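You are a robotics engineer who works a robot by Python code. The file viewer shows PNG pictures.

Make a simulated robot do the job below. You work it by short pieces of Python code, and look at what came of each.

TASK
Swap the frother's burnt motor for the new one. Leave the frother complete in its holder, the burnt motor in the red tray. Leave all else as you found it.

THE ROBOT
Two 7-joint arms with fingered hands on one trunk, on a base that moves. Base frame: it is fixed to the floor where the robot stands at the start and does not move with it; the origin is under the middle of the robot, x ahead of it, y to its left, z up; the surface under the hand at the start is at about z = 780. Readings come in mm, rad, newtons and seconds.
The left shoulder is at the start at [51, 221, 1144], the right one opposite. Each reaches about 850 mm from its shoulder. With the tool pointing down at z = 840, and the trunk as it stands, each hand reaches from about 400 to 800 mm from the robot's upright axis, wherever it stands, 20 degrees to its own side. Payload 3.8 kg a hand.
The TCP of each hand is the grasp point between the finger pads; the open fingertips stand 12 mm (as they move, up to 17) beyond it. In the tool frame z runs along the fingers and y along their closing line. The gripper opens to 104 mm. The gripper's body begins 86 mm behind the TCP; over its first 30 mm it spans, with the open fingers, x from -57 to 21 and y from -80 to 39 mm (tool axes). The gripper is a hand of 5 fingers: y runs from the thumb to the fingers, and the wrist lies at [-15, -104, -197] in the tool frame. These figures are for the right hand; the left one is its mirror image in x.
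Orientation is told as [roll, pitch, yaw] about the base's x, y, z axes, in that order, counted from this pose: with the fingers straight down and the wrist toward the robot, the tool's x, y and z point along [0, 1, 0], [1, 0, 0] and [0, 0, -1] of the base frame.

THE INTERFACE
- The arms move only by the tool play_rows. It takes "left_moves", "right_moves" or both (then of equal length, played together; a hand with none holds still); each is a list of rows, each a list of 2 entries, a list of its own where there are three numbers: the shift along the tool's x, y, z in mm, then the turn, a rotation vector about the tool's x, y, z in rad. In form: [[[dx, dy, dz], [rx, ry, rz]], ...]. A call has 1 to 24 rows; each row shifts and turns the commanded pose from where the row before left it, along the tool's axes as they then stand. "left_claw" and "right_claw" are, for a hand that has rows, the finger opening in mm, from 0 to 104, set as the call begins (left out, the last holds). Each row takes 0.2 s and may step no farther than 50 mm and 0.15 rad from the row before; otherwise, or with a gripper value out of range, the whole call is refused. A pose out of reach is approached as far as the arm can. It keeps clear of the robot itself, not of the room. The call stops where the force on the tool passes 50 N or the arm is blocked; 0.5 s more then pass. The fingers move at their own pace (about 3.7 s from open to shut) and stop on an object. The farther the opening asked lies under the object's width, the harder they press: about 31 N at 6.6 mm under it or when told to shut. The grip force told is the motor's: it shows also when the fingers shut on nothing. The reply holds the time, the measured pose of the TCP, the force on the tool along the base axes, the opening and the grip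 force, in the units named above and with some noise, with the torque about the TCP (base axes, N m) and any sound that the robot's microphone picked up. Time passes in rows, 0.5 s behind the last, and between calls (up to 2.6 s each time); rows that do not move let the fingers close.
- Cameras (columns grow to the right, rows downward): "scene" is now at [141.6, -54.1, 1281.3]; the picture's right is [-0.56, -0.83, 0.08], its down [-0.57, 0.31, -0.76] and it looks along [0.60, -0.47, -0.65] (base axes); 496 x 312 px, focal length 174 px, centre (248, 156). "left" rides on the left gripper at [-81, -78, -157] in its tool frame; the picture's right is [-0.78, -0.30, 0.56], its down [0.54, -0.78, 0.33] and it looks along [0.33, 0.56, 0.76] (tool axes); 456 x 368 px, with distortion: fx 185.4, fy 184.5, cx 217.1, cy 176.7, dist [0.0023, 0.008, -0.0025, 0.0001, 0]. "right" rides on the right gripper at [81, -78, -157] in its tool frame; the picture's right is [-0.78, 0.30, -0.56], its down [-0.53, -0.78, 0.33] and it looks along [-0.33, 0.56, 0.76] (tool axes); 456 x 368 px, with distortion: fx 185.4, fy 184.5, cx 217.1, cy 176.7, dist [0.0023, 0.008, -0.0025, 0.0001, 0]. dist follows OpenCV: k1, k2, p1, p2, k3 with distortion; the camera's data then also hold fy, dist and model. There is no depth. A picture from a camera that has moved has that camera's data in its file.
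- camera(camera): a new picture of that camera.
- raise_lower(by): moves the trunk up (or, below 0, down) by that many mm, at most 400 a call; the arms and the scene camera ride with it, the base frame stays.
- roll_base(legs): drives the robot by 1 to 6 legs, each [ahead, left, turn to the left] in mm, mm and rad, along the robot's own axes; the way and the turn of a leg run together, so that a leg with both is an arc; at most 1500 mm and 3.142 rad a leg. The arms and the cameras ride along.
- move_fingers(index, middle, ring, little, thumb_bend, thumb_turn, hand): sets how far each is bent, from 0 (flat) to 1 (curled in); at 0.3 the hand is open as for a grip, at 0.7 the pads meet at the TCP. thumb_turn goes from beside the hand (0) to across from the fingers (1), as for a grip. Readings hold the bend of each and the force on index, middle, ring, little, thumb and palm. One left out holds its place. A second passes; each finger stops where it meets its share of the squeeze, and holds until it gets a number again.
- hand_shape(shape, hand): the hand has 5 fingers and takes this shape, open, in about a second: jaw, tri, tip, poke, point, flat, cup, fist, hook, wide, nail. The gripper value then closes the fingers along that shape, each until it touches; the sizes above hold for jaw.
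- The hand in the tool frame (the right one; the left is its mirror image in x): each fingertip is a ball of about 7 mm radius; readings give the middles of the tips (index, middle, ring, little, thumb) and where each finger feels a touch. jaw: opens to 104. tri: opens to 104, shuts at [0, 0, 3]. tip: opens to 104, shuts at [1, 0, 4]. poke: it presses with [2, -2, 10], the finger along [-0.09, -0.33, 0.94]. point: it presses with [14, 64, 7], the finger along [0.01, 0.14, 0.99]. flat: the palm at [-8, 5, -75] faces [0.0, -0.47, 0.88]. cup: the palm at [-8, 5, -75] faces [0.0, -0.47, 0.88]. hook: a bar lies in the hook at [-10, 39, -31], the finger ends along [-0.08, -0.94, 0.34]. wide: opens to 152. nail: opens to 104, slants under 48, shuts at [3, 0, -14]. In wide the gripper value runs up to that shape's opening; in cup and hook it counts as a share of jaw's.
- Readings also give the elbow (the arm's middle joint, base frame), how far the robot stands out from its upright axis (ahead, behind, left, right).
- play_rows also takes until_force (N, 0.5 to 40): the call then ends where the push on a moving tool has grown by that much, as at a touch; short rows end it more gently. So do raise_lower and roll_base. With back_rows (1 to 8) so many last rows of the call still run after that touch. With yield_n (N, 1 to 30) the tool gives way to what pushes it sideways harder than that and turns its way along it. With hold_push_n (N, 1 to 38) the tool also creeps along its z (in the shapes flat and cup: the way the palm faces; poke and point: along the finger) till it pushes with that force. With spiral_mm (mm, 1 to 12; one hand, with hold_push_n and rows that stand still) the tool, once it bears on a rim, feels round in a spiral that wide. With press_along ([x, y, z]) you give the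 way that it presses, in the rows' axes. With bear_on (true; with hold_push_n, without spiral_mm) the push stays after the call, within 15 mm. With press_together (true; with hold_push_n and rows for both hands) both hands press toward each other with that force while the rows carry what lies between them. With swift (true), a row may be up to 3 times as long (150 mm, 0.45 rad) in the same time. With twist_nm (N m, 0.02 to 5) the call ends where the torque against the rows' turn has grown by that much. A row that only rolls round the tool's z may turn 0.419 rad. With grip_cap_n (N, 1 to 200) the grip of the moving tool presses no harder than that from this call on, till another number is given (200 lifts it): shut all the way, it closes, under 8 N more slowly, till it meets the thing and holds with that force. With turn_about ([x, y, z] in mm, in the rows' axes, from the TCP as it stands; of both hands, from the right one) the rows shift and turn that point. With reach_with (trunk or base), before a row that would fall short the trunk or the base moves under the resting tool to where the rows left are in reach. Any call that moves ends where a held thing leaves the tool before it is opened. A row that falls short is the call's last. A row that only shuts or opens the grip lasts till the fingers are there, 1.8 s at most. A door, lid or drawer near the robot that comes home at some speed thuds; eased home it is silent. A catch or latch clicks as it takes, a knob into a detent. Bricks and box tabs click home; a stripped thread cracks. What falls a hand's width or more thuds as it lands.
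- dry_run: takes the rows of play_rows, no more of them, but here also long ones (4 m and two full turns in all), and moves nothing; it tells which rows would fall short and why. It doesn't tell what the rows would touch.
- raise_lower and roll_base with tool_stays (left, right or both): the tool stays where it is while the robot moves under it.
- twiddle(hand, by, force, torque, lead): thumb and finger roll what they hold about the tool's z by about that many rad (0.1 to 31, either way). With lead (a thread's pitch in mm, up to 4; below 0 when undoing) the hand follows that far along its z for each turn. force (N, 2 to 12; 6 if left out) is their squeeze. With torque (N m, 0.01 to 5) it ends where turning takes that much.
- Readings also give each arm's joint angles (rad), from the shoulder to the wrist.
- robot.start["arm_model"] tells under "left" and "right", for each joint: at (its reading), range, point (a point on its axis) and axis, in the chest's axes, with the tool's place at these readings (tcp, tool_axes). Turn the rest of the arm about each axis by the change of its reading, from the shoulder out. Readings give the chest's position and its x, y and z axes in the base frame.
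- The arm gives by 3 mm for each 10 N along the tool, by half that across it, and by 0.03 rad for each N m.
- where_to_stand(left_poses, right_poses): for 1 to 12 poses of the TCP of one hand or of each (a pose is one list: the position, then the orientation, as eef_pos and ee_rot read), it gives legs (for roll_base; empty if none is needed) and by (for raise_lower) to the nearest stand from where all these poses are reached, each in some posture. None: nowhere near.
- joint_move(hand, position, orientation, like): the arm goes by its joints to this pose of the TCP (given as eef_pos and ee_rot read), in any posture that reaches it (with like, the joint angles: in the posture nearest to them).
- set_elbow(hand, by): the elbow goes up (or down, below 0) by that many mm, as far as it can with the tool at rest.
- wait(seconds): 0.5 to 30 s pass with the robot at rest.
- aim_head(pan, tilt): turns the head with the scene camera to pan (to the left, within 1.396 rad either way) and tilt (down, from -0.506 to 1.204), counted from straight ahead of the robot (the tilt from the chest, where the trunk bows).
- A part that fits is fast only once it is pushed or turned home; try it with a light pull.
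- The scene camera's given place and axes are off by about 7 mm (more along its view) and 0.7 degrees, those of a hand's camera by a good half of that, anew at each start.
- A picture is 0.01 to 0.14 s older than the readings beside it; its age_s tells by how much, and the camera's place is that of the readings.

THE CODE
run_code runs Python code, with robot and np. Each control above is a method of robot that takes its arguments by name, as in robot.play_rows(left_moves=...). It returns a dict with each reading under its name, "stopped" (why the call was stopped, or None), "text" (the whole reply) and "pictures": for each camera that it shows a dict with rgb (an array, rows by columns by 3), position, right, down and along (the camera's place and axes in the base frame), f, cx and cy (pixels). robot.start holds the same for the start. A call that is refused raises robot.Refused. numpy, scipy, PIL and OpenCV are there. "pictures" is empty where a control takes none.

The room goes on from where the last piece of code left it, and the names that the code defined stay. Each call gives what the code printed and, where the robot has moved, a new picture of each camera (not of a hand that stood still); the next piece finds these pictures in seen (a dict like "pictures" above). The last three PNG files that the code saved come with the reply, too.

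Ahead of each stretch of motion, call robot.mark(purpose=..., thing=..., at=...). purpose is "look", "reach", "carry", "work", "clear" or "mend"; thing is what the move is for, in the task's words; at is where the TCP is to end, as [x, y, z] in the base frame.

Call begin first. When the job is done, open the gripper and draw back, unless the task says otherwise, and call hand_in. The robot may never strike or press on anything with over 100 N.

Request:
begin()

```text
The code runs in /workdir/runs/start0.
time_s: 0.0
left_eef_pos: [494.8, -48.6, 1160.3]
left_ee_rot: [-0.002, 0.002, 0.002]
left_contact_force: [0.5, 0.0, -0.1]
left_wrist_torque: [0.02, 0.03, -0.03]
left_width: 103.8
left_gripper_force: 0.1
left_shape: jaw
left_bend: [0.3, 0.3, 0.3, 0.3, 0.3, 0.97]
left_finger forces: [0.0, 0.0, 0.0, 0.1, 0.0, 0.0]
left_fingertips: [[-5.9, 57.5, 3.2], [10.8, 59.0, 3.9], [27.6, 60.5, 0.5], [43.6, 57.4, -19.2], [0.6, -58.8, 2.2]]
left_joint angles: [1.745, 0.12, -0.965, 1.6, 0.904, -2.011, 1.133]
left_elbow: [344.1, 232.9, 1168.4]
right_eef_pos: [294.1, -444.2, 1142.8]
right_ee_rot: [-0.001, 0.0, 0.0]
right_contact_force: [0.3, -0.4, -0.1]
right_wrist_torque: [-0.02, 0.02, 0.0]
right_width: 103.8
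right_gripper_force: 0.1
right_shape: jaw
right_bend: [0.3, 0.3, 0.3, 0.3, 0.3, 0.97]
right_finger forces: [0.0, 0.0, 0.1, 0.0, 0.0, 0.1]
right_fingertips: [[5.3, 58.3, 3.1], [-11.4, 58.4, 4.5], [-28.1, 58.9, 0.7], [-42.9, 56.5, -19.2], [-0.5, -59.0, 1.4]]
right_joint angles: [-0.096, 1.15, 1.288, 2.19, 1.555, -2.011, 0.236]
right_elbow: [35.2, -498.7, 1048.3]
trunk travel left (down, up): [-222.0, 234.0]
robot x, y, heading: [1.8, 4.5, 0.005]
stands out: [571.0, 316.0, 300.0, 560.0]
chest position: [12.2, -0.0, 1149.0]
chest axes: [[0.9895, 0.0, -0.1447], [0.0, 1.0, 0.0001], [0.1447, -0.0001, 0.9895]]
head pan, tilt: [-0.599, 0.585]
at 0 s; pictures: scene, right, left
```

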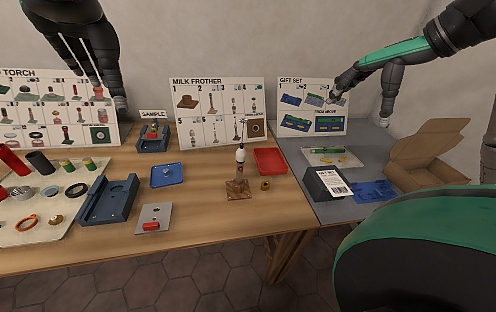

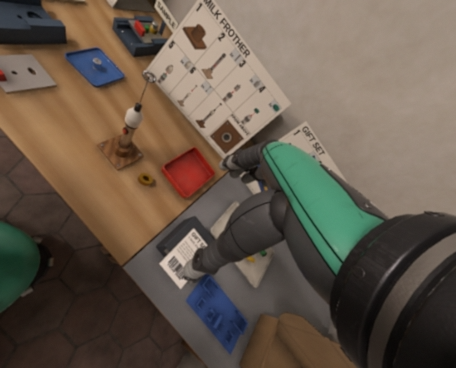

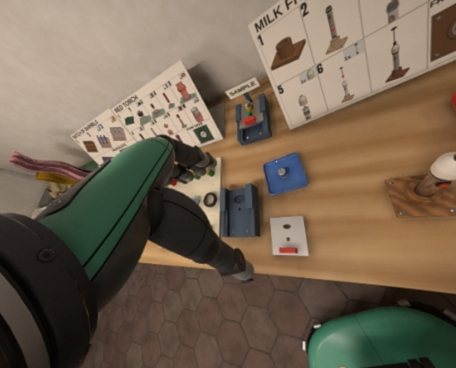

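```python
from PIL import Image
import cv2, json
print(robot.start.keys())
P=robot.start['pictures']
for k,v in P.items():
    print(k,{a:b for a,b in v.items() if a!='rgb'})
def crop(p,x0,y0,x1,y1,s,name):
    im=Image.fromarray(p['rgb'] if isinstance(p,dict) else p).crop((x0,y0,x1,y1))
    im=im.resize((int((x1-x0)*s),int((y1-y0)*s)),Image.BICUBIC); im.save(name)
crop(P['scene'],130,60,320,240,6,'a.png')
crop(P['right'],60,0,300,220,5,'b.png')
crop(P['left'],220,0,456,260,4.5,'c.png')
print(robot.start['arm_model'])
```

```text
dict_keys(['stopped', 'text', 'time_s', 'left_eef_pos', 'left_ee_rot', 'left_contact_force', 'left_wrist_torque', 'left_width', 'left_gripper_force', 'left_shape', 'left_bend', 'left_finger forces', 'left_fingertips', 'left_joint angles', 'left_elbow', 'right_eef_pos', 'right_ee_rot', 'right_contact_force', 'right_wrist_torque', 'right_width', 'right_gripper_force', 'right_shape', 'right_bend', 'right_finger forces', 'right_fingertips', 'right_joint angles', 'right_elbow', 'trunk travel left (down, up)', 'robot x, y, heading', 'stands out', 'chest position', 'chest axes', 'head pan, tilt', 'pictures', 'arm_model'])
scene {'position': array([ 141.6,  -54.1, 1281.3]), 'right': array([-0.5579, -0.8259,  0.0815]), 'down': array([-0.5717,  0.3113, -0.7591]), 'along': array([ 0.6016, -0.4701, -0.6458]), 'f': 174.1, 'cx': 248.0, 'cy': 156.0, 'age_s': 0.021}
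right {'position': array([ 216.8, -363.3, 1299.6]), 'right': array([ 0.2963, -0.7759,  0.5569]), 'down': array([-0.7759, -0.5357, -0.3333]), 'along': array([ 0.5569, -0.3334, -0.7608]), 'f': 185.4, 'cx': 217.1, 'cy': 176.7, 'fy': 184.5, 'dist': array([ 0.0023,  0.008 , -0.0025,  0.0001,  0.    ]), 'model': 'radial', 'age_s': 0.04}
left {'position': array([ 415.9, -129.6, 1317.9]), 'right': array([-0.2964, -0.776 , -0.5567]), 'down': array([-0.7772,  0.5347, -0.3317]), 'along': array([ 0.555 ,  0.3344, -0.7617]), 'f': 185.4, 'cx': 217.1, 'cy': 176.7, 'fy': 184.5, 'dist': array([ 0.0023,  0.008 , -0.0025,  0.0001,  0.    ]), 'model': 'radial', 'age_s': 0.028}
{'left': {'at': [1.7462, 0.12008, -0.96569, 1.60029, 0.90321, -2.0101, 1.13307], 'range': [[-1.15192, 2.96706], [-0.40143, 2.56563], [-2.56563, 2.56563], [0.03491, 2.51327], [-2.86234, 2.86234], [-2.00713, 2.00713], [-3.00197, 3.00197]], 'point': [[39.7, 152.2, 0.2], [39.7, 221.2, 0.2], [125.4, 231.7, 15.4], [325.1, 232.1, 67.9], [350.7, 148.9, 133.6], [343.8, -33.9, 261.2], [382.8, -33.9, 222.4]], 'axis': [[0.0, -1.0, 0.0001], [-0.1747, 0.0001, 0.9846], [-0.9775, -0.1198, -0.1734], [0.2107, -0.5648, -0.7979], [0.0313, 0.8197, -0.572], [-0.6368, -0.4247, -0.6435], [-0.7105, -0.0007, 0.7037]], 'slides': [False, False, False, False, False, False, False], 'tcp': [475.5, -48.8, 81.0], 'tool_axes': [[-0.0011, 1.0, -0.0001], [0.9896, 0.0011, 0.144], [0.144, 0.0, -0.9896]]}, 'right': {'at': [-0.09617, 1.15, 1.28858, 2.19074, 1.55561, -2.0101, 0.23527], 'range': [[-1.15192, 2.96706], [-0.40143, 2.56563], [-2.56563, 2.56563], [0.03491, 2.51327], [-2.86234, 2.86234], [-2.00713, 2.00713], [-3.00197, 3.00197]], 'point': [[39.7, -151.9, 0.2], [39.7, -221.0, 0.3], [36.3, -300.9, -35.4], [39.0, -499.1, -93.4], [77.5, -505.7, 8.4], [148.1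, -458.6, 214.6], [187.2, -458.6, 175.9]], 'axis': [[0.0, -1.0, 0.0001], [-0.9954, 0.0, 0.0958], [-0.0392, -0.9128, -0.4065], [-0.9317, -0.1137, 0.345], [0.3167, 0.2111, 0.9247], [0.1638, -0.9724, 0.1658], [0.7109, -0.0002, -0.7033]], 'slides': [False, False, False, False, False, False, False], 'tcp': [280.0, -443.6, 34.5], 'tool_axes': [[0.0001, 1.0, -0.0002], [0.9895, 0.0, 0.1445], [0.1445, -0.0002, -0.9895]]}}
at 0 s; pictures: a.png, b.png, c.png
```

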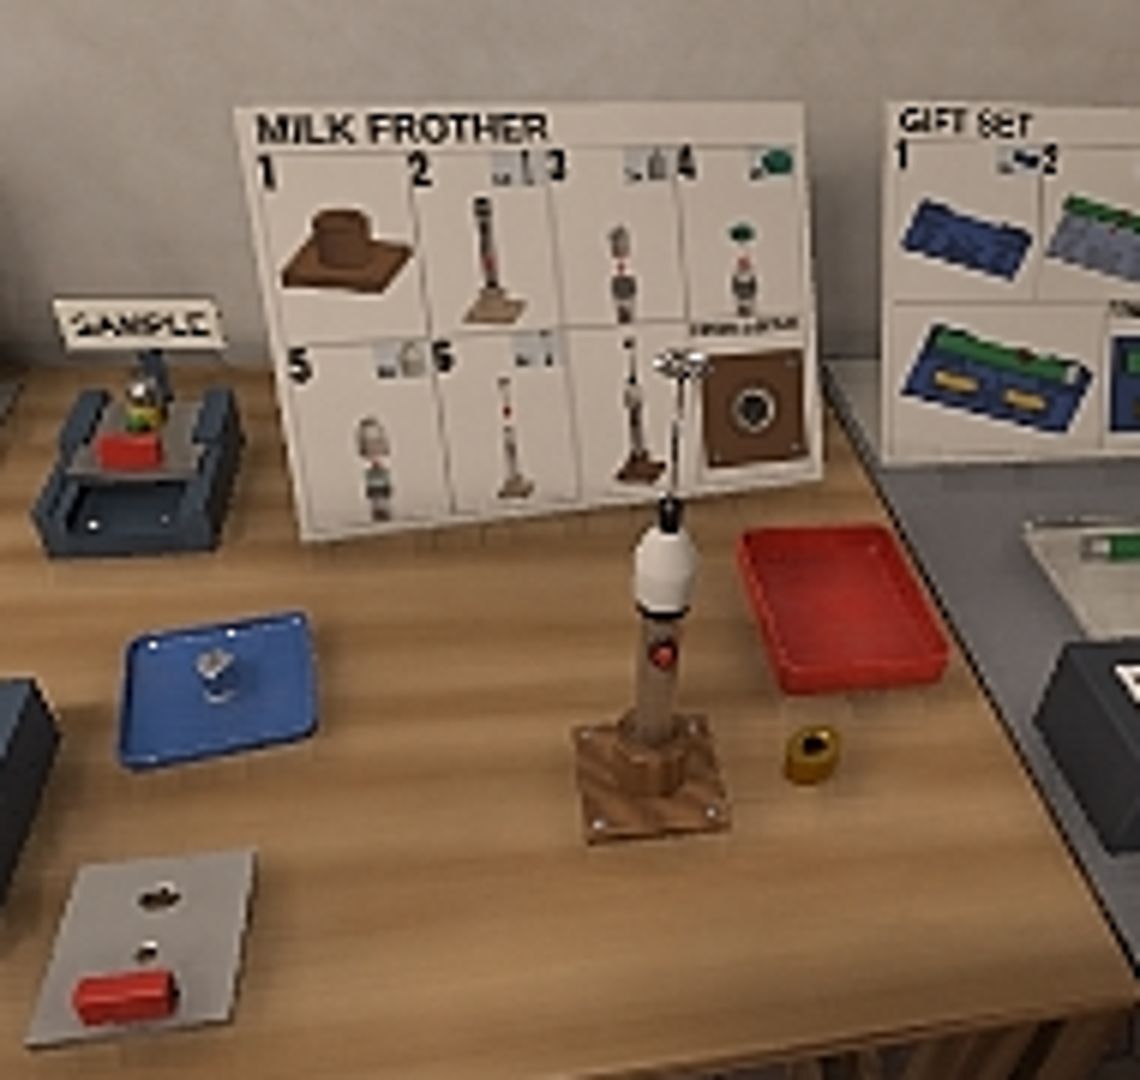

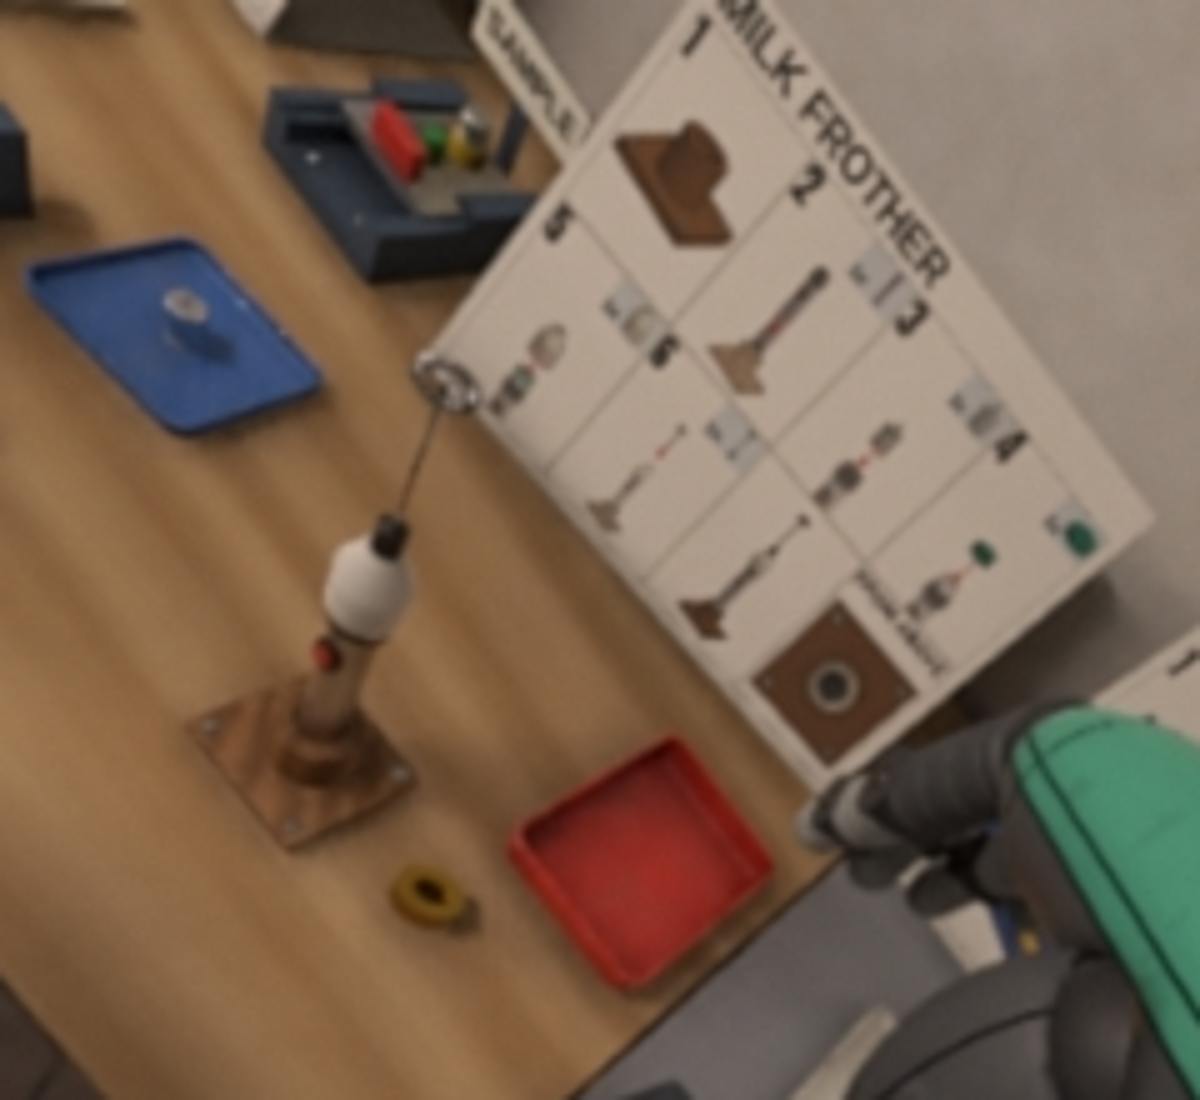

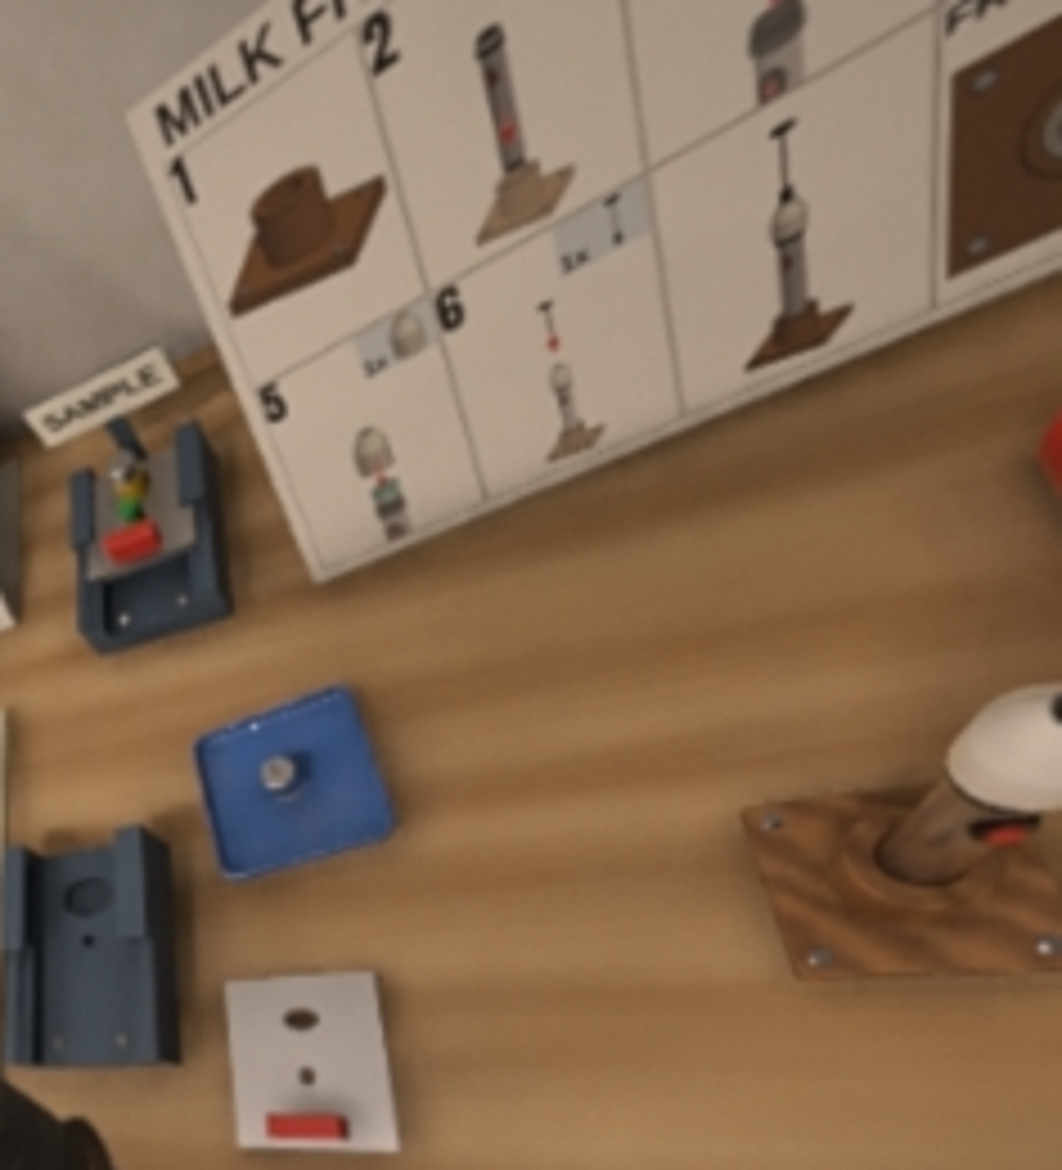

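```python
def avgpic(cam,n=8):
    ims=[];p=None
    for i in range(n):
        r=robot.camera(camera=cam); p=r['pictures'][cam]; ims.append(p['rgb'].astype(float))
    q=dict(p); q['rgb']=np.clip(np.mean(ims,0),0,255).astype(np.uint8); q['all']=ims
    return q
r=robot.camera(camera='scene'); print(r['text'])
S0={c:avgpic(c,8) for c in ['scene','left','right']}
print(robot.camera(camera='scene')['text'])
def crop(p,x0,y0,x1,y1,s,name,grid=0,sharp=0):
    a=p['rgb'] if isinstance(p,dict) else p
    a=a[y0:y1,x0:x1]
    a=cv2.resize(a,None,fx=s,fy=s,interpolation=cv2.INTER_LANCZOS4)
    if sharp:
        b=cv2.GaussianBlur(a,(0,0),s*1.0); a=cv2.addWeighted(a,1+sharp,b,-sharp,0)
    if grid:
        a=a.copy()
        for x in range((x0//grid+1)*grid,x1,grid):
            X=int((x-x0+0.5)*s); cv2.line(a,(X,0),(X,8),(255,255,0),1); cv2.putText(a,str(x),(X-12,22),0,0.4,(255,255,0),1)
        for y in range((y0//grid+1)*grid,y1,grid):
            Y=int((y-y0+0.5)*s); cv2.line(a,(0,Y),(8,Y),(255,255,0),1); cv2.putText(a,str(y),(10,Y+4),0,0.4,(255,255,0),1)
    Image.fromarray(a).save(name)
crop(S0['scene'],165,70,275,155,10,'a.png',10)
crop(S0['right'],145,0,295,165,7,'b.png',10,1)
crop(S0['left'],250,0,456,135,6,'c.png',10,1)
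```

```text
taken
taken
at 0 s; pictures: a.png, b.png, c.png
```

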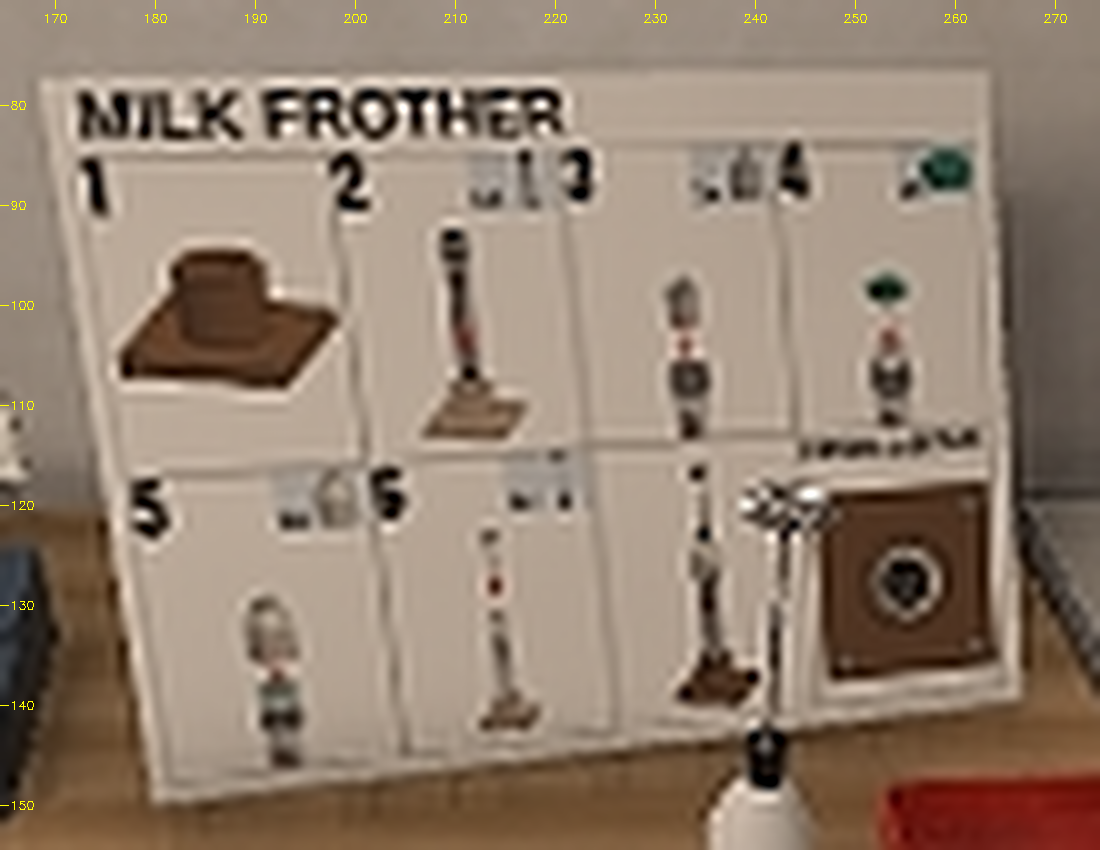

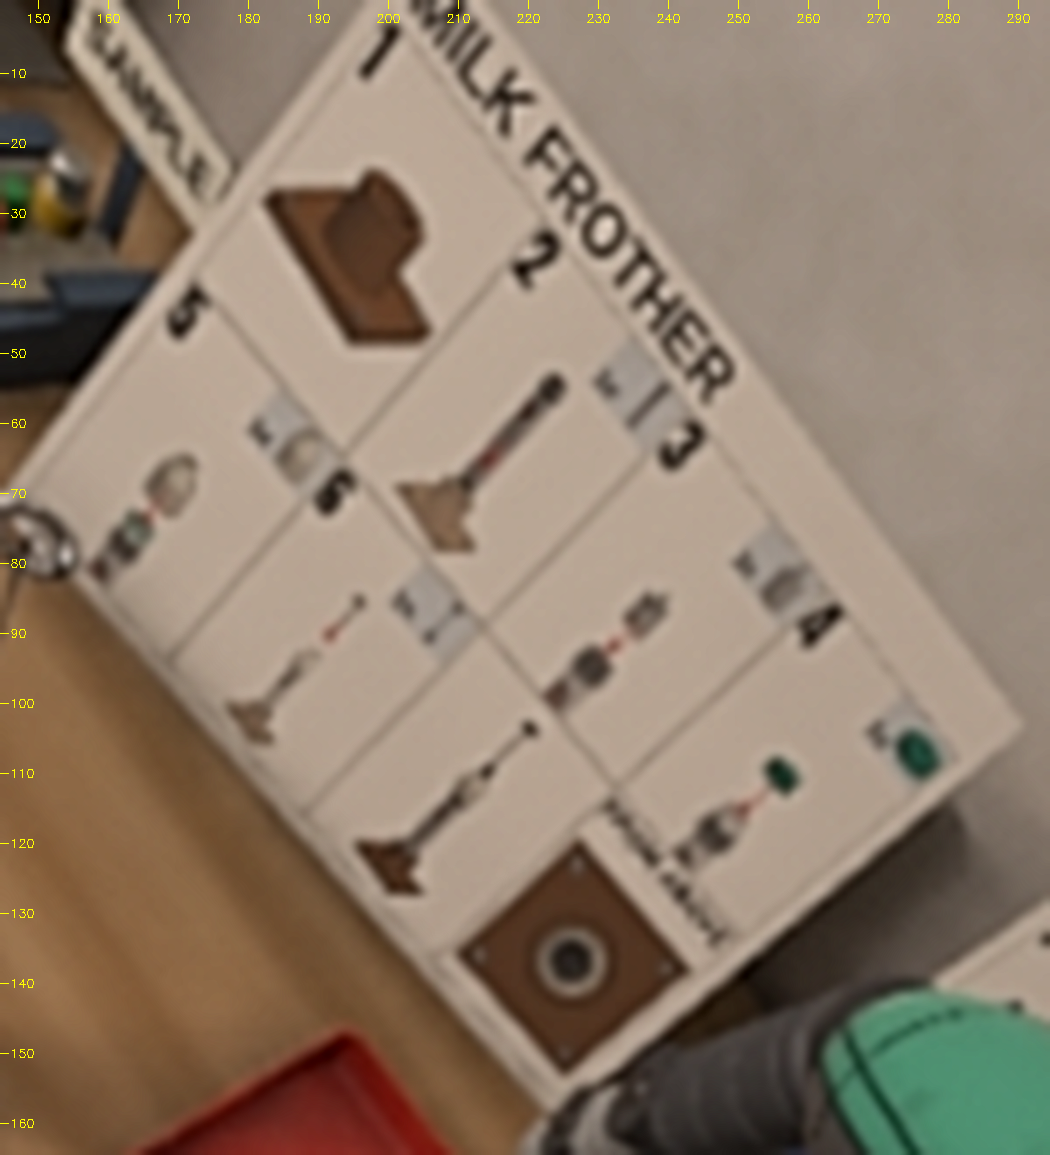

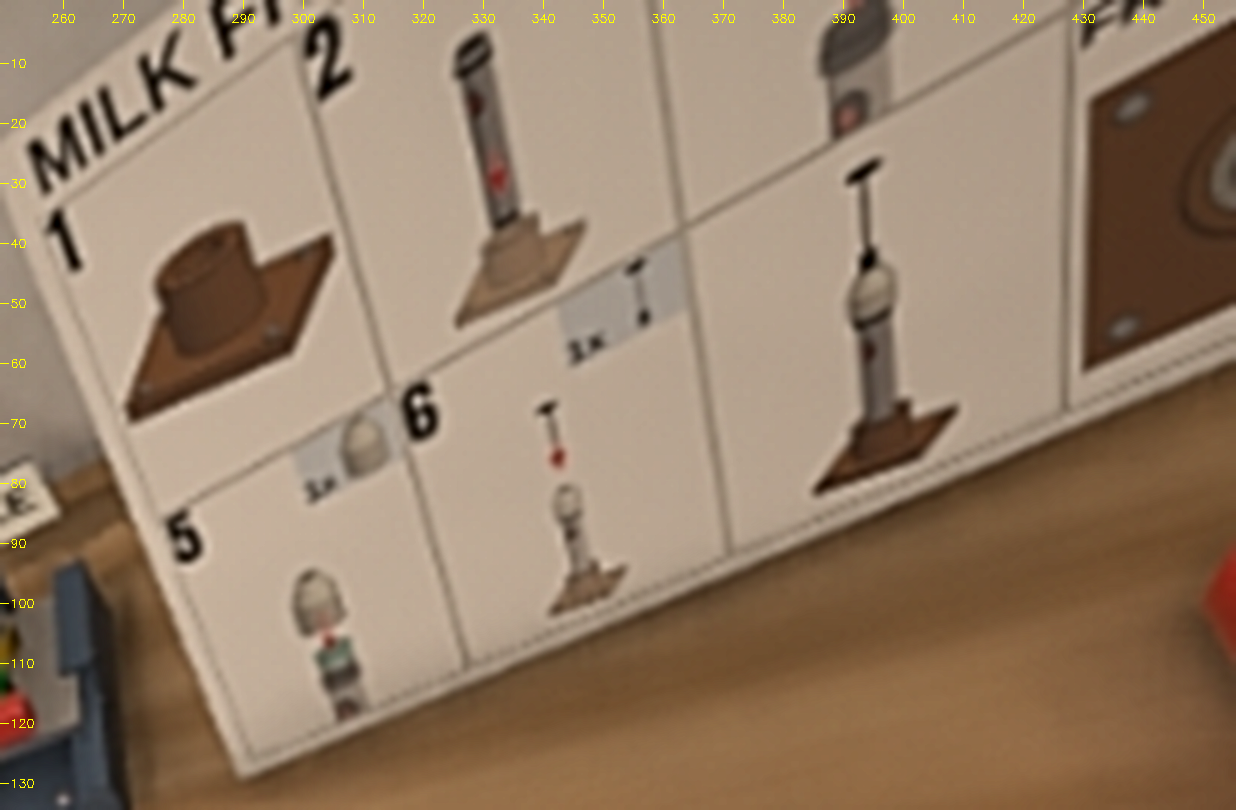

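```python
crop(S0['scene'],210,110,300,210,11,'a.png',10)
crop(S0['right'],85,60,225,205,8,'b.png',10,0.7)
crop(S0['left'],250,130,456,230,6,'c.png',10,0.7)
```

```text
at 0 s; pictures: a.png, b.png, c.png
```

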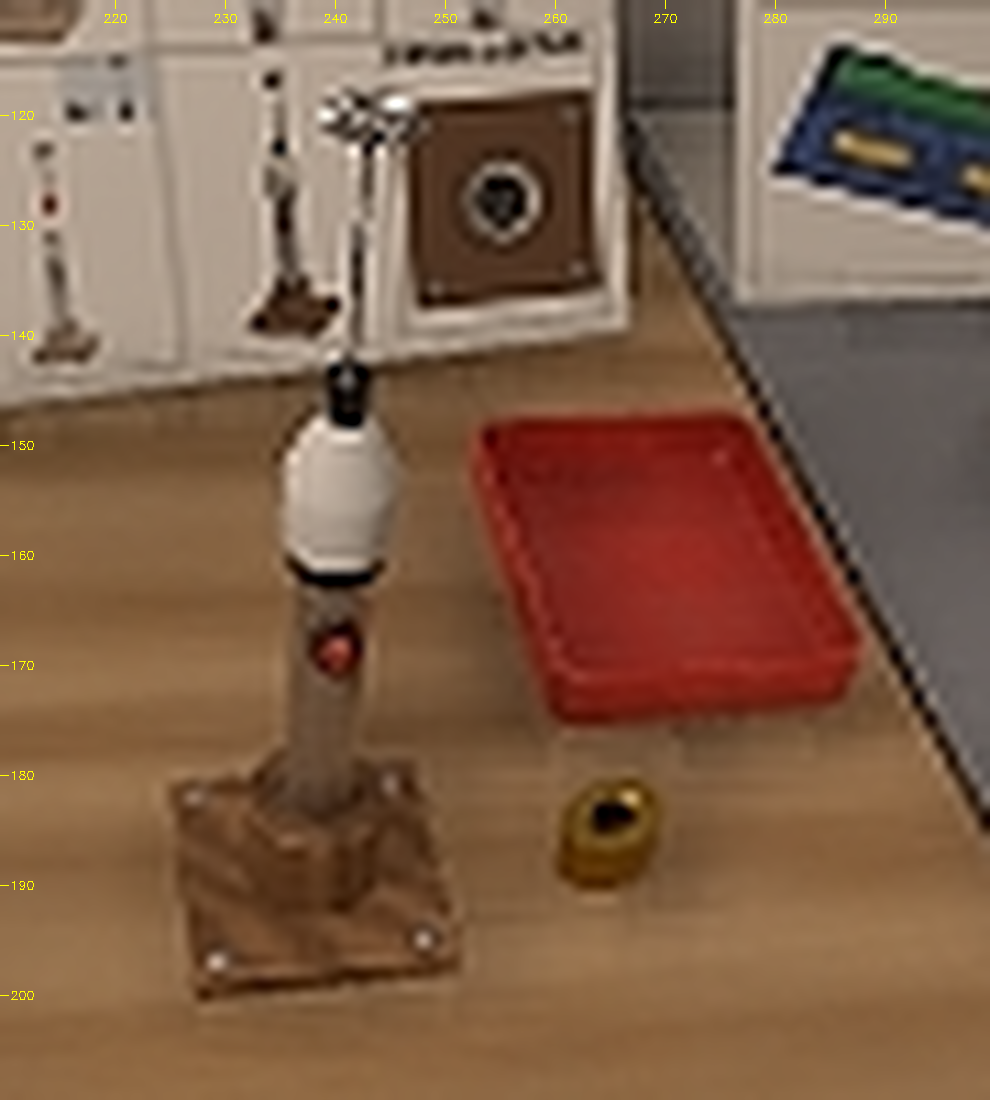

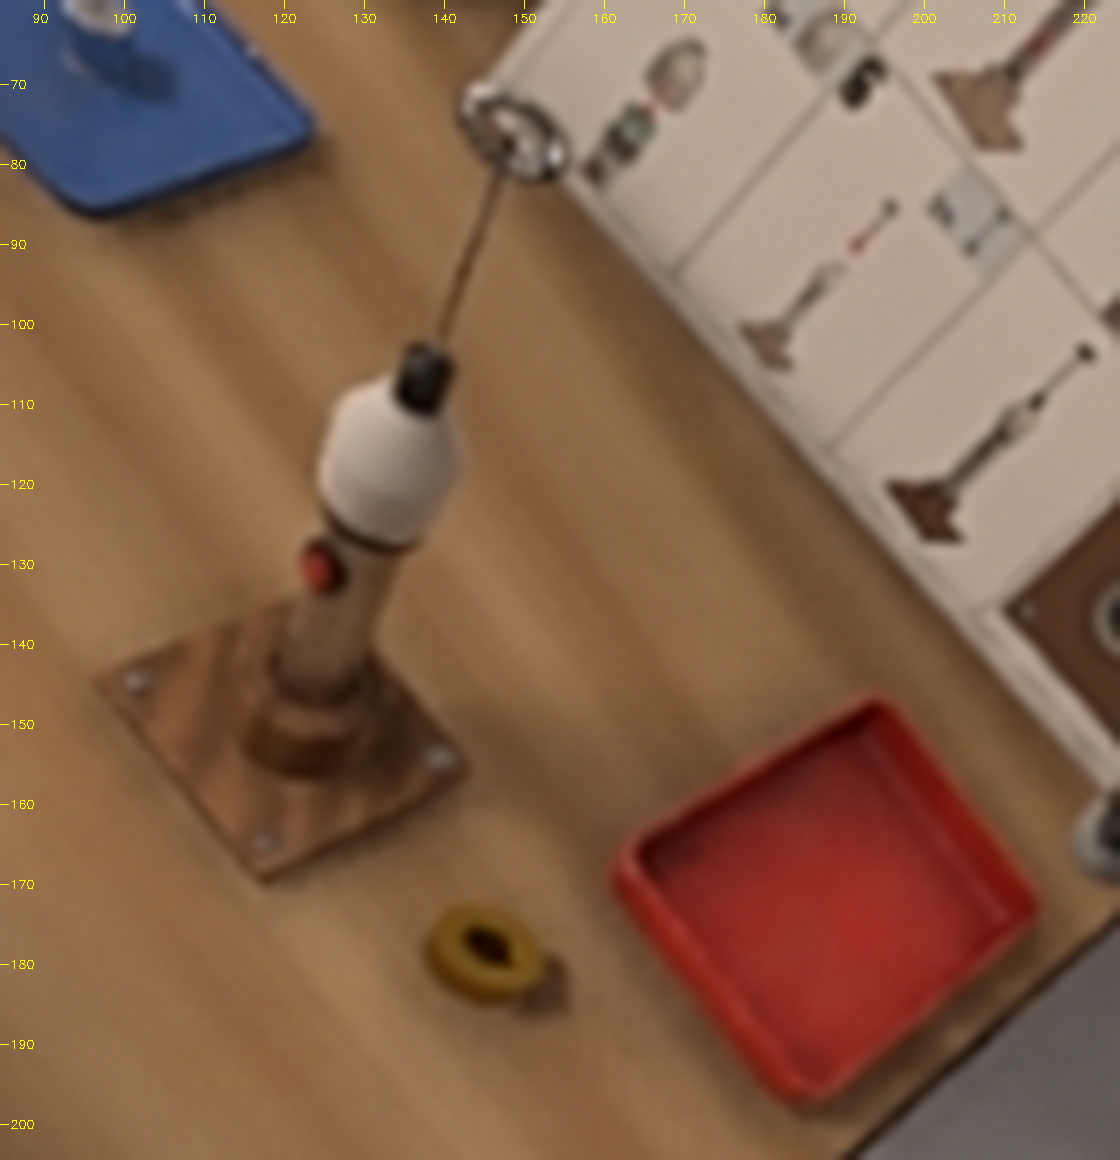

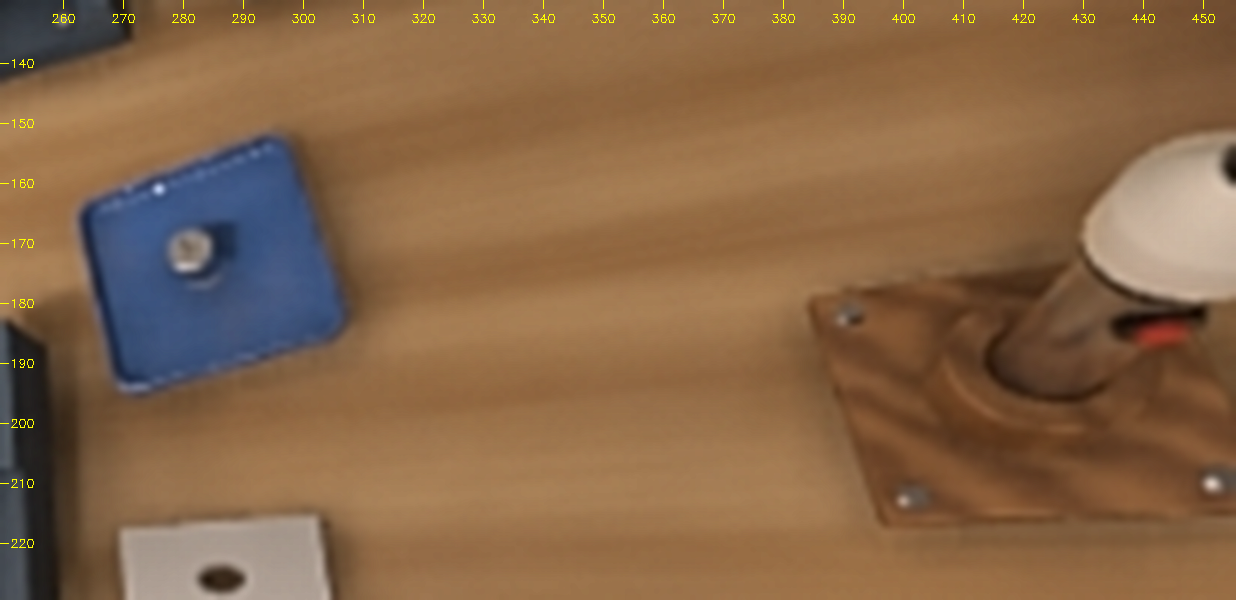

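```python
from scipy.spatial.transform import Rotation as Rot
from scipy.optimize import least_squares
np.set_printoptions(precision=2,suppress=True,linewidth=160)
def Kof(p): return np.array([[p['f'],0,p['cx']],[0,p.get('fy',p['f']),p['cy']],[0,0,1.]])
def Rof(p):
    M=np.array([p['right'],p['down'],p['along']],float).T
    u,s,vt=np.linalg.svd(M); return u@vt
def ray(p,u,v):
    d=np.array(p.get('dist',np.zeros(5)),float)
    xy=cv2.undistortPoints(np.array([[[u,v]]],float),Kof(p),d)[0,0]
    r=Rof(p)@np.array([xy[0],xy[1],1]); return np.array(p['position'],float),r/np.linalg.norm(r)
def proj(p,X):
    X=np.atleast_2d(np.array(X,float)); c=(X-np.array(p['position']))@Rof(p)
    d=np.array(p.get('dist',np.zeros(5)),float)
    uv,_=cv2.projectPoints(c,np.zeros(3),np.zeros(3),Kof(p),d); return uv[:,0,:].squeeze()
def onz(p,u,v,z):
    o,r=ray(p,u,v); return o+r*(z-o[2])/r[2]
def tri(obs):
    A=np.zeros((3,3));b=np.zeros(3)
    for p,u,v in obs:
        o,r=ray(p,u,v); M=np.eye(3)-np.outer(r,r); A+=M;b+=M@o
    X=np.linalg.solve(A,b)
    return X,[np.round(proj(p,X)-[u,v],1) for p,u,v in obs]
def px(x0,y0,s,X,Y): return (x0+X/s-0.5,y0+Y/s-0.5)
s=lambda X,Y:(S0['scene'],)+px(210,110,11,X,Y)
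rr=lambda X,Y:(S0['right'],)+px(85,60,8,X,Y)
l=lambda X,Y:(S0['left'],)+px(250,130,6,X,Y)
pts={'scr FL':[s(218,961),rr(138,681),l(911,496)],
'scr FR':[s(425,939),rr(265,842),l(1217,482)],
'scr BL':[s(194,797),l(849,315)],
'scr BR':[s(391,783),rr(438,759)],
'whisk':[s(368,117),rr(514,135)],
'hubtop':[s(350,375),rr(429,358)],
'hubbot':[s(346,413),rr(420,393)],
'button':[s(338,652),rr(316,568),l(1162,332)],
'stand':[s(612,815),rr(487,944)],
'red FL':[s(556,679),rr(615,868)],
'red FR':[s(862,655),rr(803,1108)],
'red BR':[s(742,412),rr(1042,905)],
'red BL':[s(472,420),rr(882,692)],
'motor':[(S0['scene'],)+px(130,60,6,213,660),(S0['right'],)+px(60,0,5,185,303),l(190,249)],
}
for k,v in pts.items(): print(k,*tri(v))
for n,uv in dict(bl=(180,149.5),br=(266.5,139)).items(): print('board',onz(S0['scene'],*uv,780))
print('board TL',tri([(S0['scene'],168.3,77.3),(S0['left'],248.3,24)]))
print('board TR',tri([(S0['scene'],263,76.5),(S0['right'],290.5,102.5)]))
for uv in [(0,275),(200,243),(320,224),(267,120)]: print('edge',onz(S0['scene'],*uv,780))
for X,Y in [(78,208),(290,130),(350,333),(118,398)]: print('blue',onz(*l(X,Y),785))
```

```text
scr FL [ 461.33 -247.16  783.83] [array([ 1.6, -2. ]), array([-0.4,  1.6]), array([-5.6,  1.5])]
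scr FR [ 434.15 -307.31  785.89] [array([ 1.4, -2.1]), array([-0.3,  1.5]), array([-7.4,  1.7])]
scr BL [ 524.95 -276.93  775.36] [array([ 2.2, -0.8]), array([-4.9,  1.5])]
scr BR [ 504.25 -332.85  770.89] [array([-0.6, -0.7]), array([-0.4,  1.1])]
whisk [ 482.93 -289.51 1055.7 ] [array([-0.4, -0.8]), array([-0.5,  1.3])]
hubtop [ 483.28 -288.79  979.62] [array([-0.6, -1. ]), array([-0.6,  1.7])]
hubbot [ 484.43 -289.32  965.5 ] [array([-0.6, -0.9]), array([-0.6,  1.5])]
button [ 464.68 -286.05  898.55] [array([ 1.5, -2.1]), array([-0.3,  1.7]), array([-7.8,  2.4])]
stand [ 443.97 -382.85  785.1 ] [array([-0.6, -0.7]), array([-0.4,  1.1])]
red FL [ 501.87 -405.64  784.48] [array([0.1, 0.1]), array([ 0. , -0.1])]
red FR [ 452.69 -511.73  789.09] [array([-0.1, -0.1]), array([-0.1,  0.3])]
red BR [ 593.1  -571.86  790.62] [array([-0.5, -0.7]), array([-0.5,  1.1])]
red BL [ 641.02 -462.81  791.47] [array([-0.3, -0.5]), array([-0.3,  0.7])]
motor [676.3  -93.98 802.28] [array([ 1.4, -1.3]), array([0.3, 1.6]), array([-2.5,  1.5])]
board [ 790.77 -176.97  780.  ]
board [ 674.14 -577.85  780.  ]
board TL (array([1007.28, -242.36, 1016.78]), [array([ 1.8, -0. ]), array([-2.4,  1.9])])
board TR (array([ 831.67, -630.55, 1039.25]), [array([-0.2, -1.1]), array([-1.1,  1.4])])
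edge [535.17 305.65 780.  ]
edge [366.36 -95.66 780.  ]
edge [ 223.02 -434.82  780.  ]
edge [ 829.81 -706.47  780.  ]
blue [741.66 -63.71 785.  ]
blue [ 712.48 -172.21  785.  ]
blue [ 606.27 -140.12  785.  ]
blue [634.66 -33.38 785.  ]
at 0 s; pictures: none, as the robot has not moved
```

```python
R0=np.array([[0,1,0],[1,0,0],[0,0,-1.]]).T
def rpy2R(r): return Rot.from_euler('xyz',r).as_matrix()@R0
def R2rpy(R): return Rot.from_matrix(R@R0.T).as_euler('xyz')
last=robot.start
LOG=[]
cmd={h:[np.array(last[h+'_eef_pos'],float),rpy2R([0,0,0])] for h in ['left','right']}
def meas(h,r=None):
    r=r or last; return np.array(r[h+'_eef_pos'],float),rpy2R(r[h+'_ee_rot'])
def tips(h,r=None):
    r=r or last; p,R=meas(h,r); return p+np.array(r[h+'_fingertips'])@R.T
def rows_from(p,R,poses):
    rows=[]
    for q,Q in poses:
        rows.append([[float(x) for x in R.T@(q-p)],[float(x) for x in Rot.from_matrix(R.T@Q).as_rotvec()]]); p,R=q,Q
    return rows
def path(p,R,q,Q,n,via=(),ease=True):
    # Bezier through control points, eased in time
    C=[np.array(p,float)]+[np.array(v,float) for v in via]+[np.array(q,float)]
    def bez(t):
        c=C
        while len(c)>1: c=[a*(1-t)+b*t for a,b in zip(c[:-1],c[1:])]
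        return c[0]
    T=np.linspace(0,1,201); B=np.array([bez(t) for t in T]); L=np.r_[0,np.cumsum(np.linalg.norm(np.diff(B,axis=0),axis=1))]
    rv=Rot.from_matrix(R.T@Q).as_rotvec(); out=[]
    for i in range(1,n+1):
        u=i/n; s_=(0.3*u+0.7*(3*u*u-2*u**3)) if ease else u
        t=np.interp(s_*L[-1],L,T) if L[-1]>1e-6 else s_
        out.append((bez(t),R@Rot.from_rotvec(rv*s_).as_matrix()))
    return out
def show(r,hs):
    print('t',r['time_s'],'stopped:',r['stopped'])
    for h in hs:
        print(h,'pos',r[h+'_eef_pos'],'rot',[round(float(x),3) for x in r[h+'_ee_rot']],'F',r[h+'_contact_force'],'T',r[h+'_wrist_torque'],'w',r[h+'_width'],'gf',r[h+'_gripper_force'],'ff',r[h+'_finger forces'])
        print('   tips',np.array(r[h+'_fingertips']).tolist())
    known=set(robot.start.keys())
    for ln in r['text'].split('\n'):
        if ln.split(':')[0] not in known: print('  >',ln)
def play(left=None,right=None,dry=False,**kw):
    global last
    a={}
    for h,ps in (('left',left),('right',right)):
        if ps is not None: a[h+'_moves']=rows_from(*cmd[h],ps)
    if dry:
        r=robot.dry_run(**a); print(r['text']); return r
    r=robot.play_rows(**a,**kw); last=r; LOG.append(r)
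    hs=[]
    for h,ps in (('left',left),('right',right)):
        if ps is not None:
            hs.append(h)
            if r['stopped'] or 'hold_push_n' in kw or 'yield_n' in kw: cmd[h]=[meas(h)[0],ps[-1][1] if 'yield_n' not in kw else meas(h)[1]]
            else: cmd[h]=[ps[-1][0].copy(),ps[-1][1].copy()]
    show(r,hs); return r
def P_(h,q,Q=None,n=6,via=(),ease=True):
    return path(*cmd[h],np.array(q,float),cmd[h][1] if Q is None else Q,n,via,ease)
def still(h,n): return [(cmd[h][0].copy(),cmd[h][1].copy())]*n
RL=rpy2R([np.radians(-40),0,np.radians(-20)])
print(RL, RL.T@[0,0,1])
hub=np.array([482,-290,973.])
pre=hub-RL[:,2]*70
print(pre)
play(left=P_('left',pre,RL,12)+path(pre,RL,hub,RL,4),right=P_('right',[440,-460,1040],None,16),dry=True)
crop(S0['left'],120,120,280,300,6,'a.png',10)
crop(S0['right'],170,120,330,300,6,'b.png',10)
for h in ['left','right']: print(proj(S0[h],tips(h)), proj(S0['scene'],tips(h)))
```

```text
[[ 0.26  0.94 -0.22]
 [ 0.72 -0.34 -0.6 ]
 [-0.64  0.   -0.77]] [-0.64  0.   -0.77]
[ 497.39 -247.72 1026.62]
every row is in reach
left fingertips at the last pose, as now bent (base frame): [[534.0, -316.0, 974.0], [539.0, -305.0, 963.0], [545.0, -291.0, 955.0], [551.0, -267.0, 960.0], [426.0, -272.0, 971.0]]
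right fingertips at the last pose, as now bent (base frame): [[499.0, -453.0, 1037.0], [500.0, -470.0, 1036.0], [500.0, -487.0, 1040.0], [498.0, -502.0, 1059.0], [382.0, -459.0, 1038.0]]
[[209.45 166.42]
 [199.23 173.17]
 [187.37 178.52]
 [167.16 182.27]
 [239.91 269.74]] [[120.93  81.29]
 [110.4   82.45]
 [ 98.29  81.31]
 [ 80.91  70.7 ]
 [125.06 105.92]]
[[225.26 167.22]
 [234.91 175.01]
 [246.86 180.81]
 [266.8  183.64]
 [194.18 272.54]] [[330.29  98.08]
 [334.33  97.53]
 [338.96  94.81]
 [347.1   85.84]
 [384.57 119.71]]
at 0 s; pictures: scene, a.png, b.png
```

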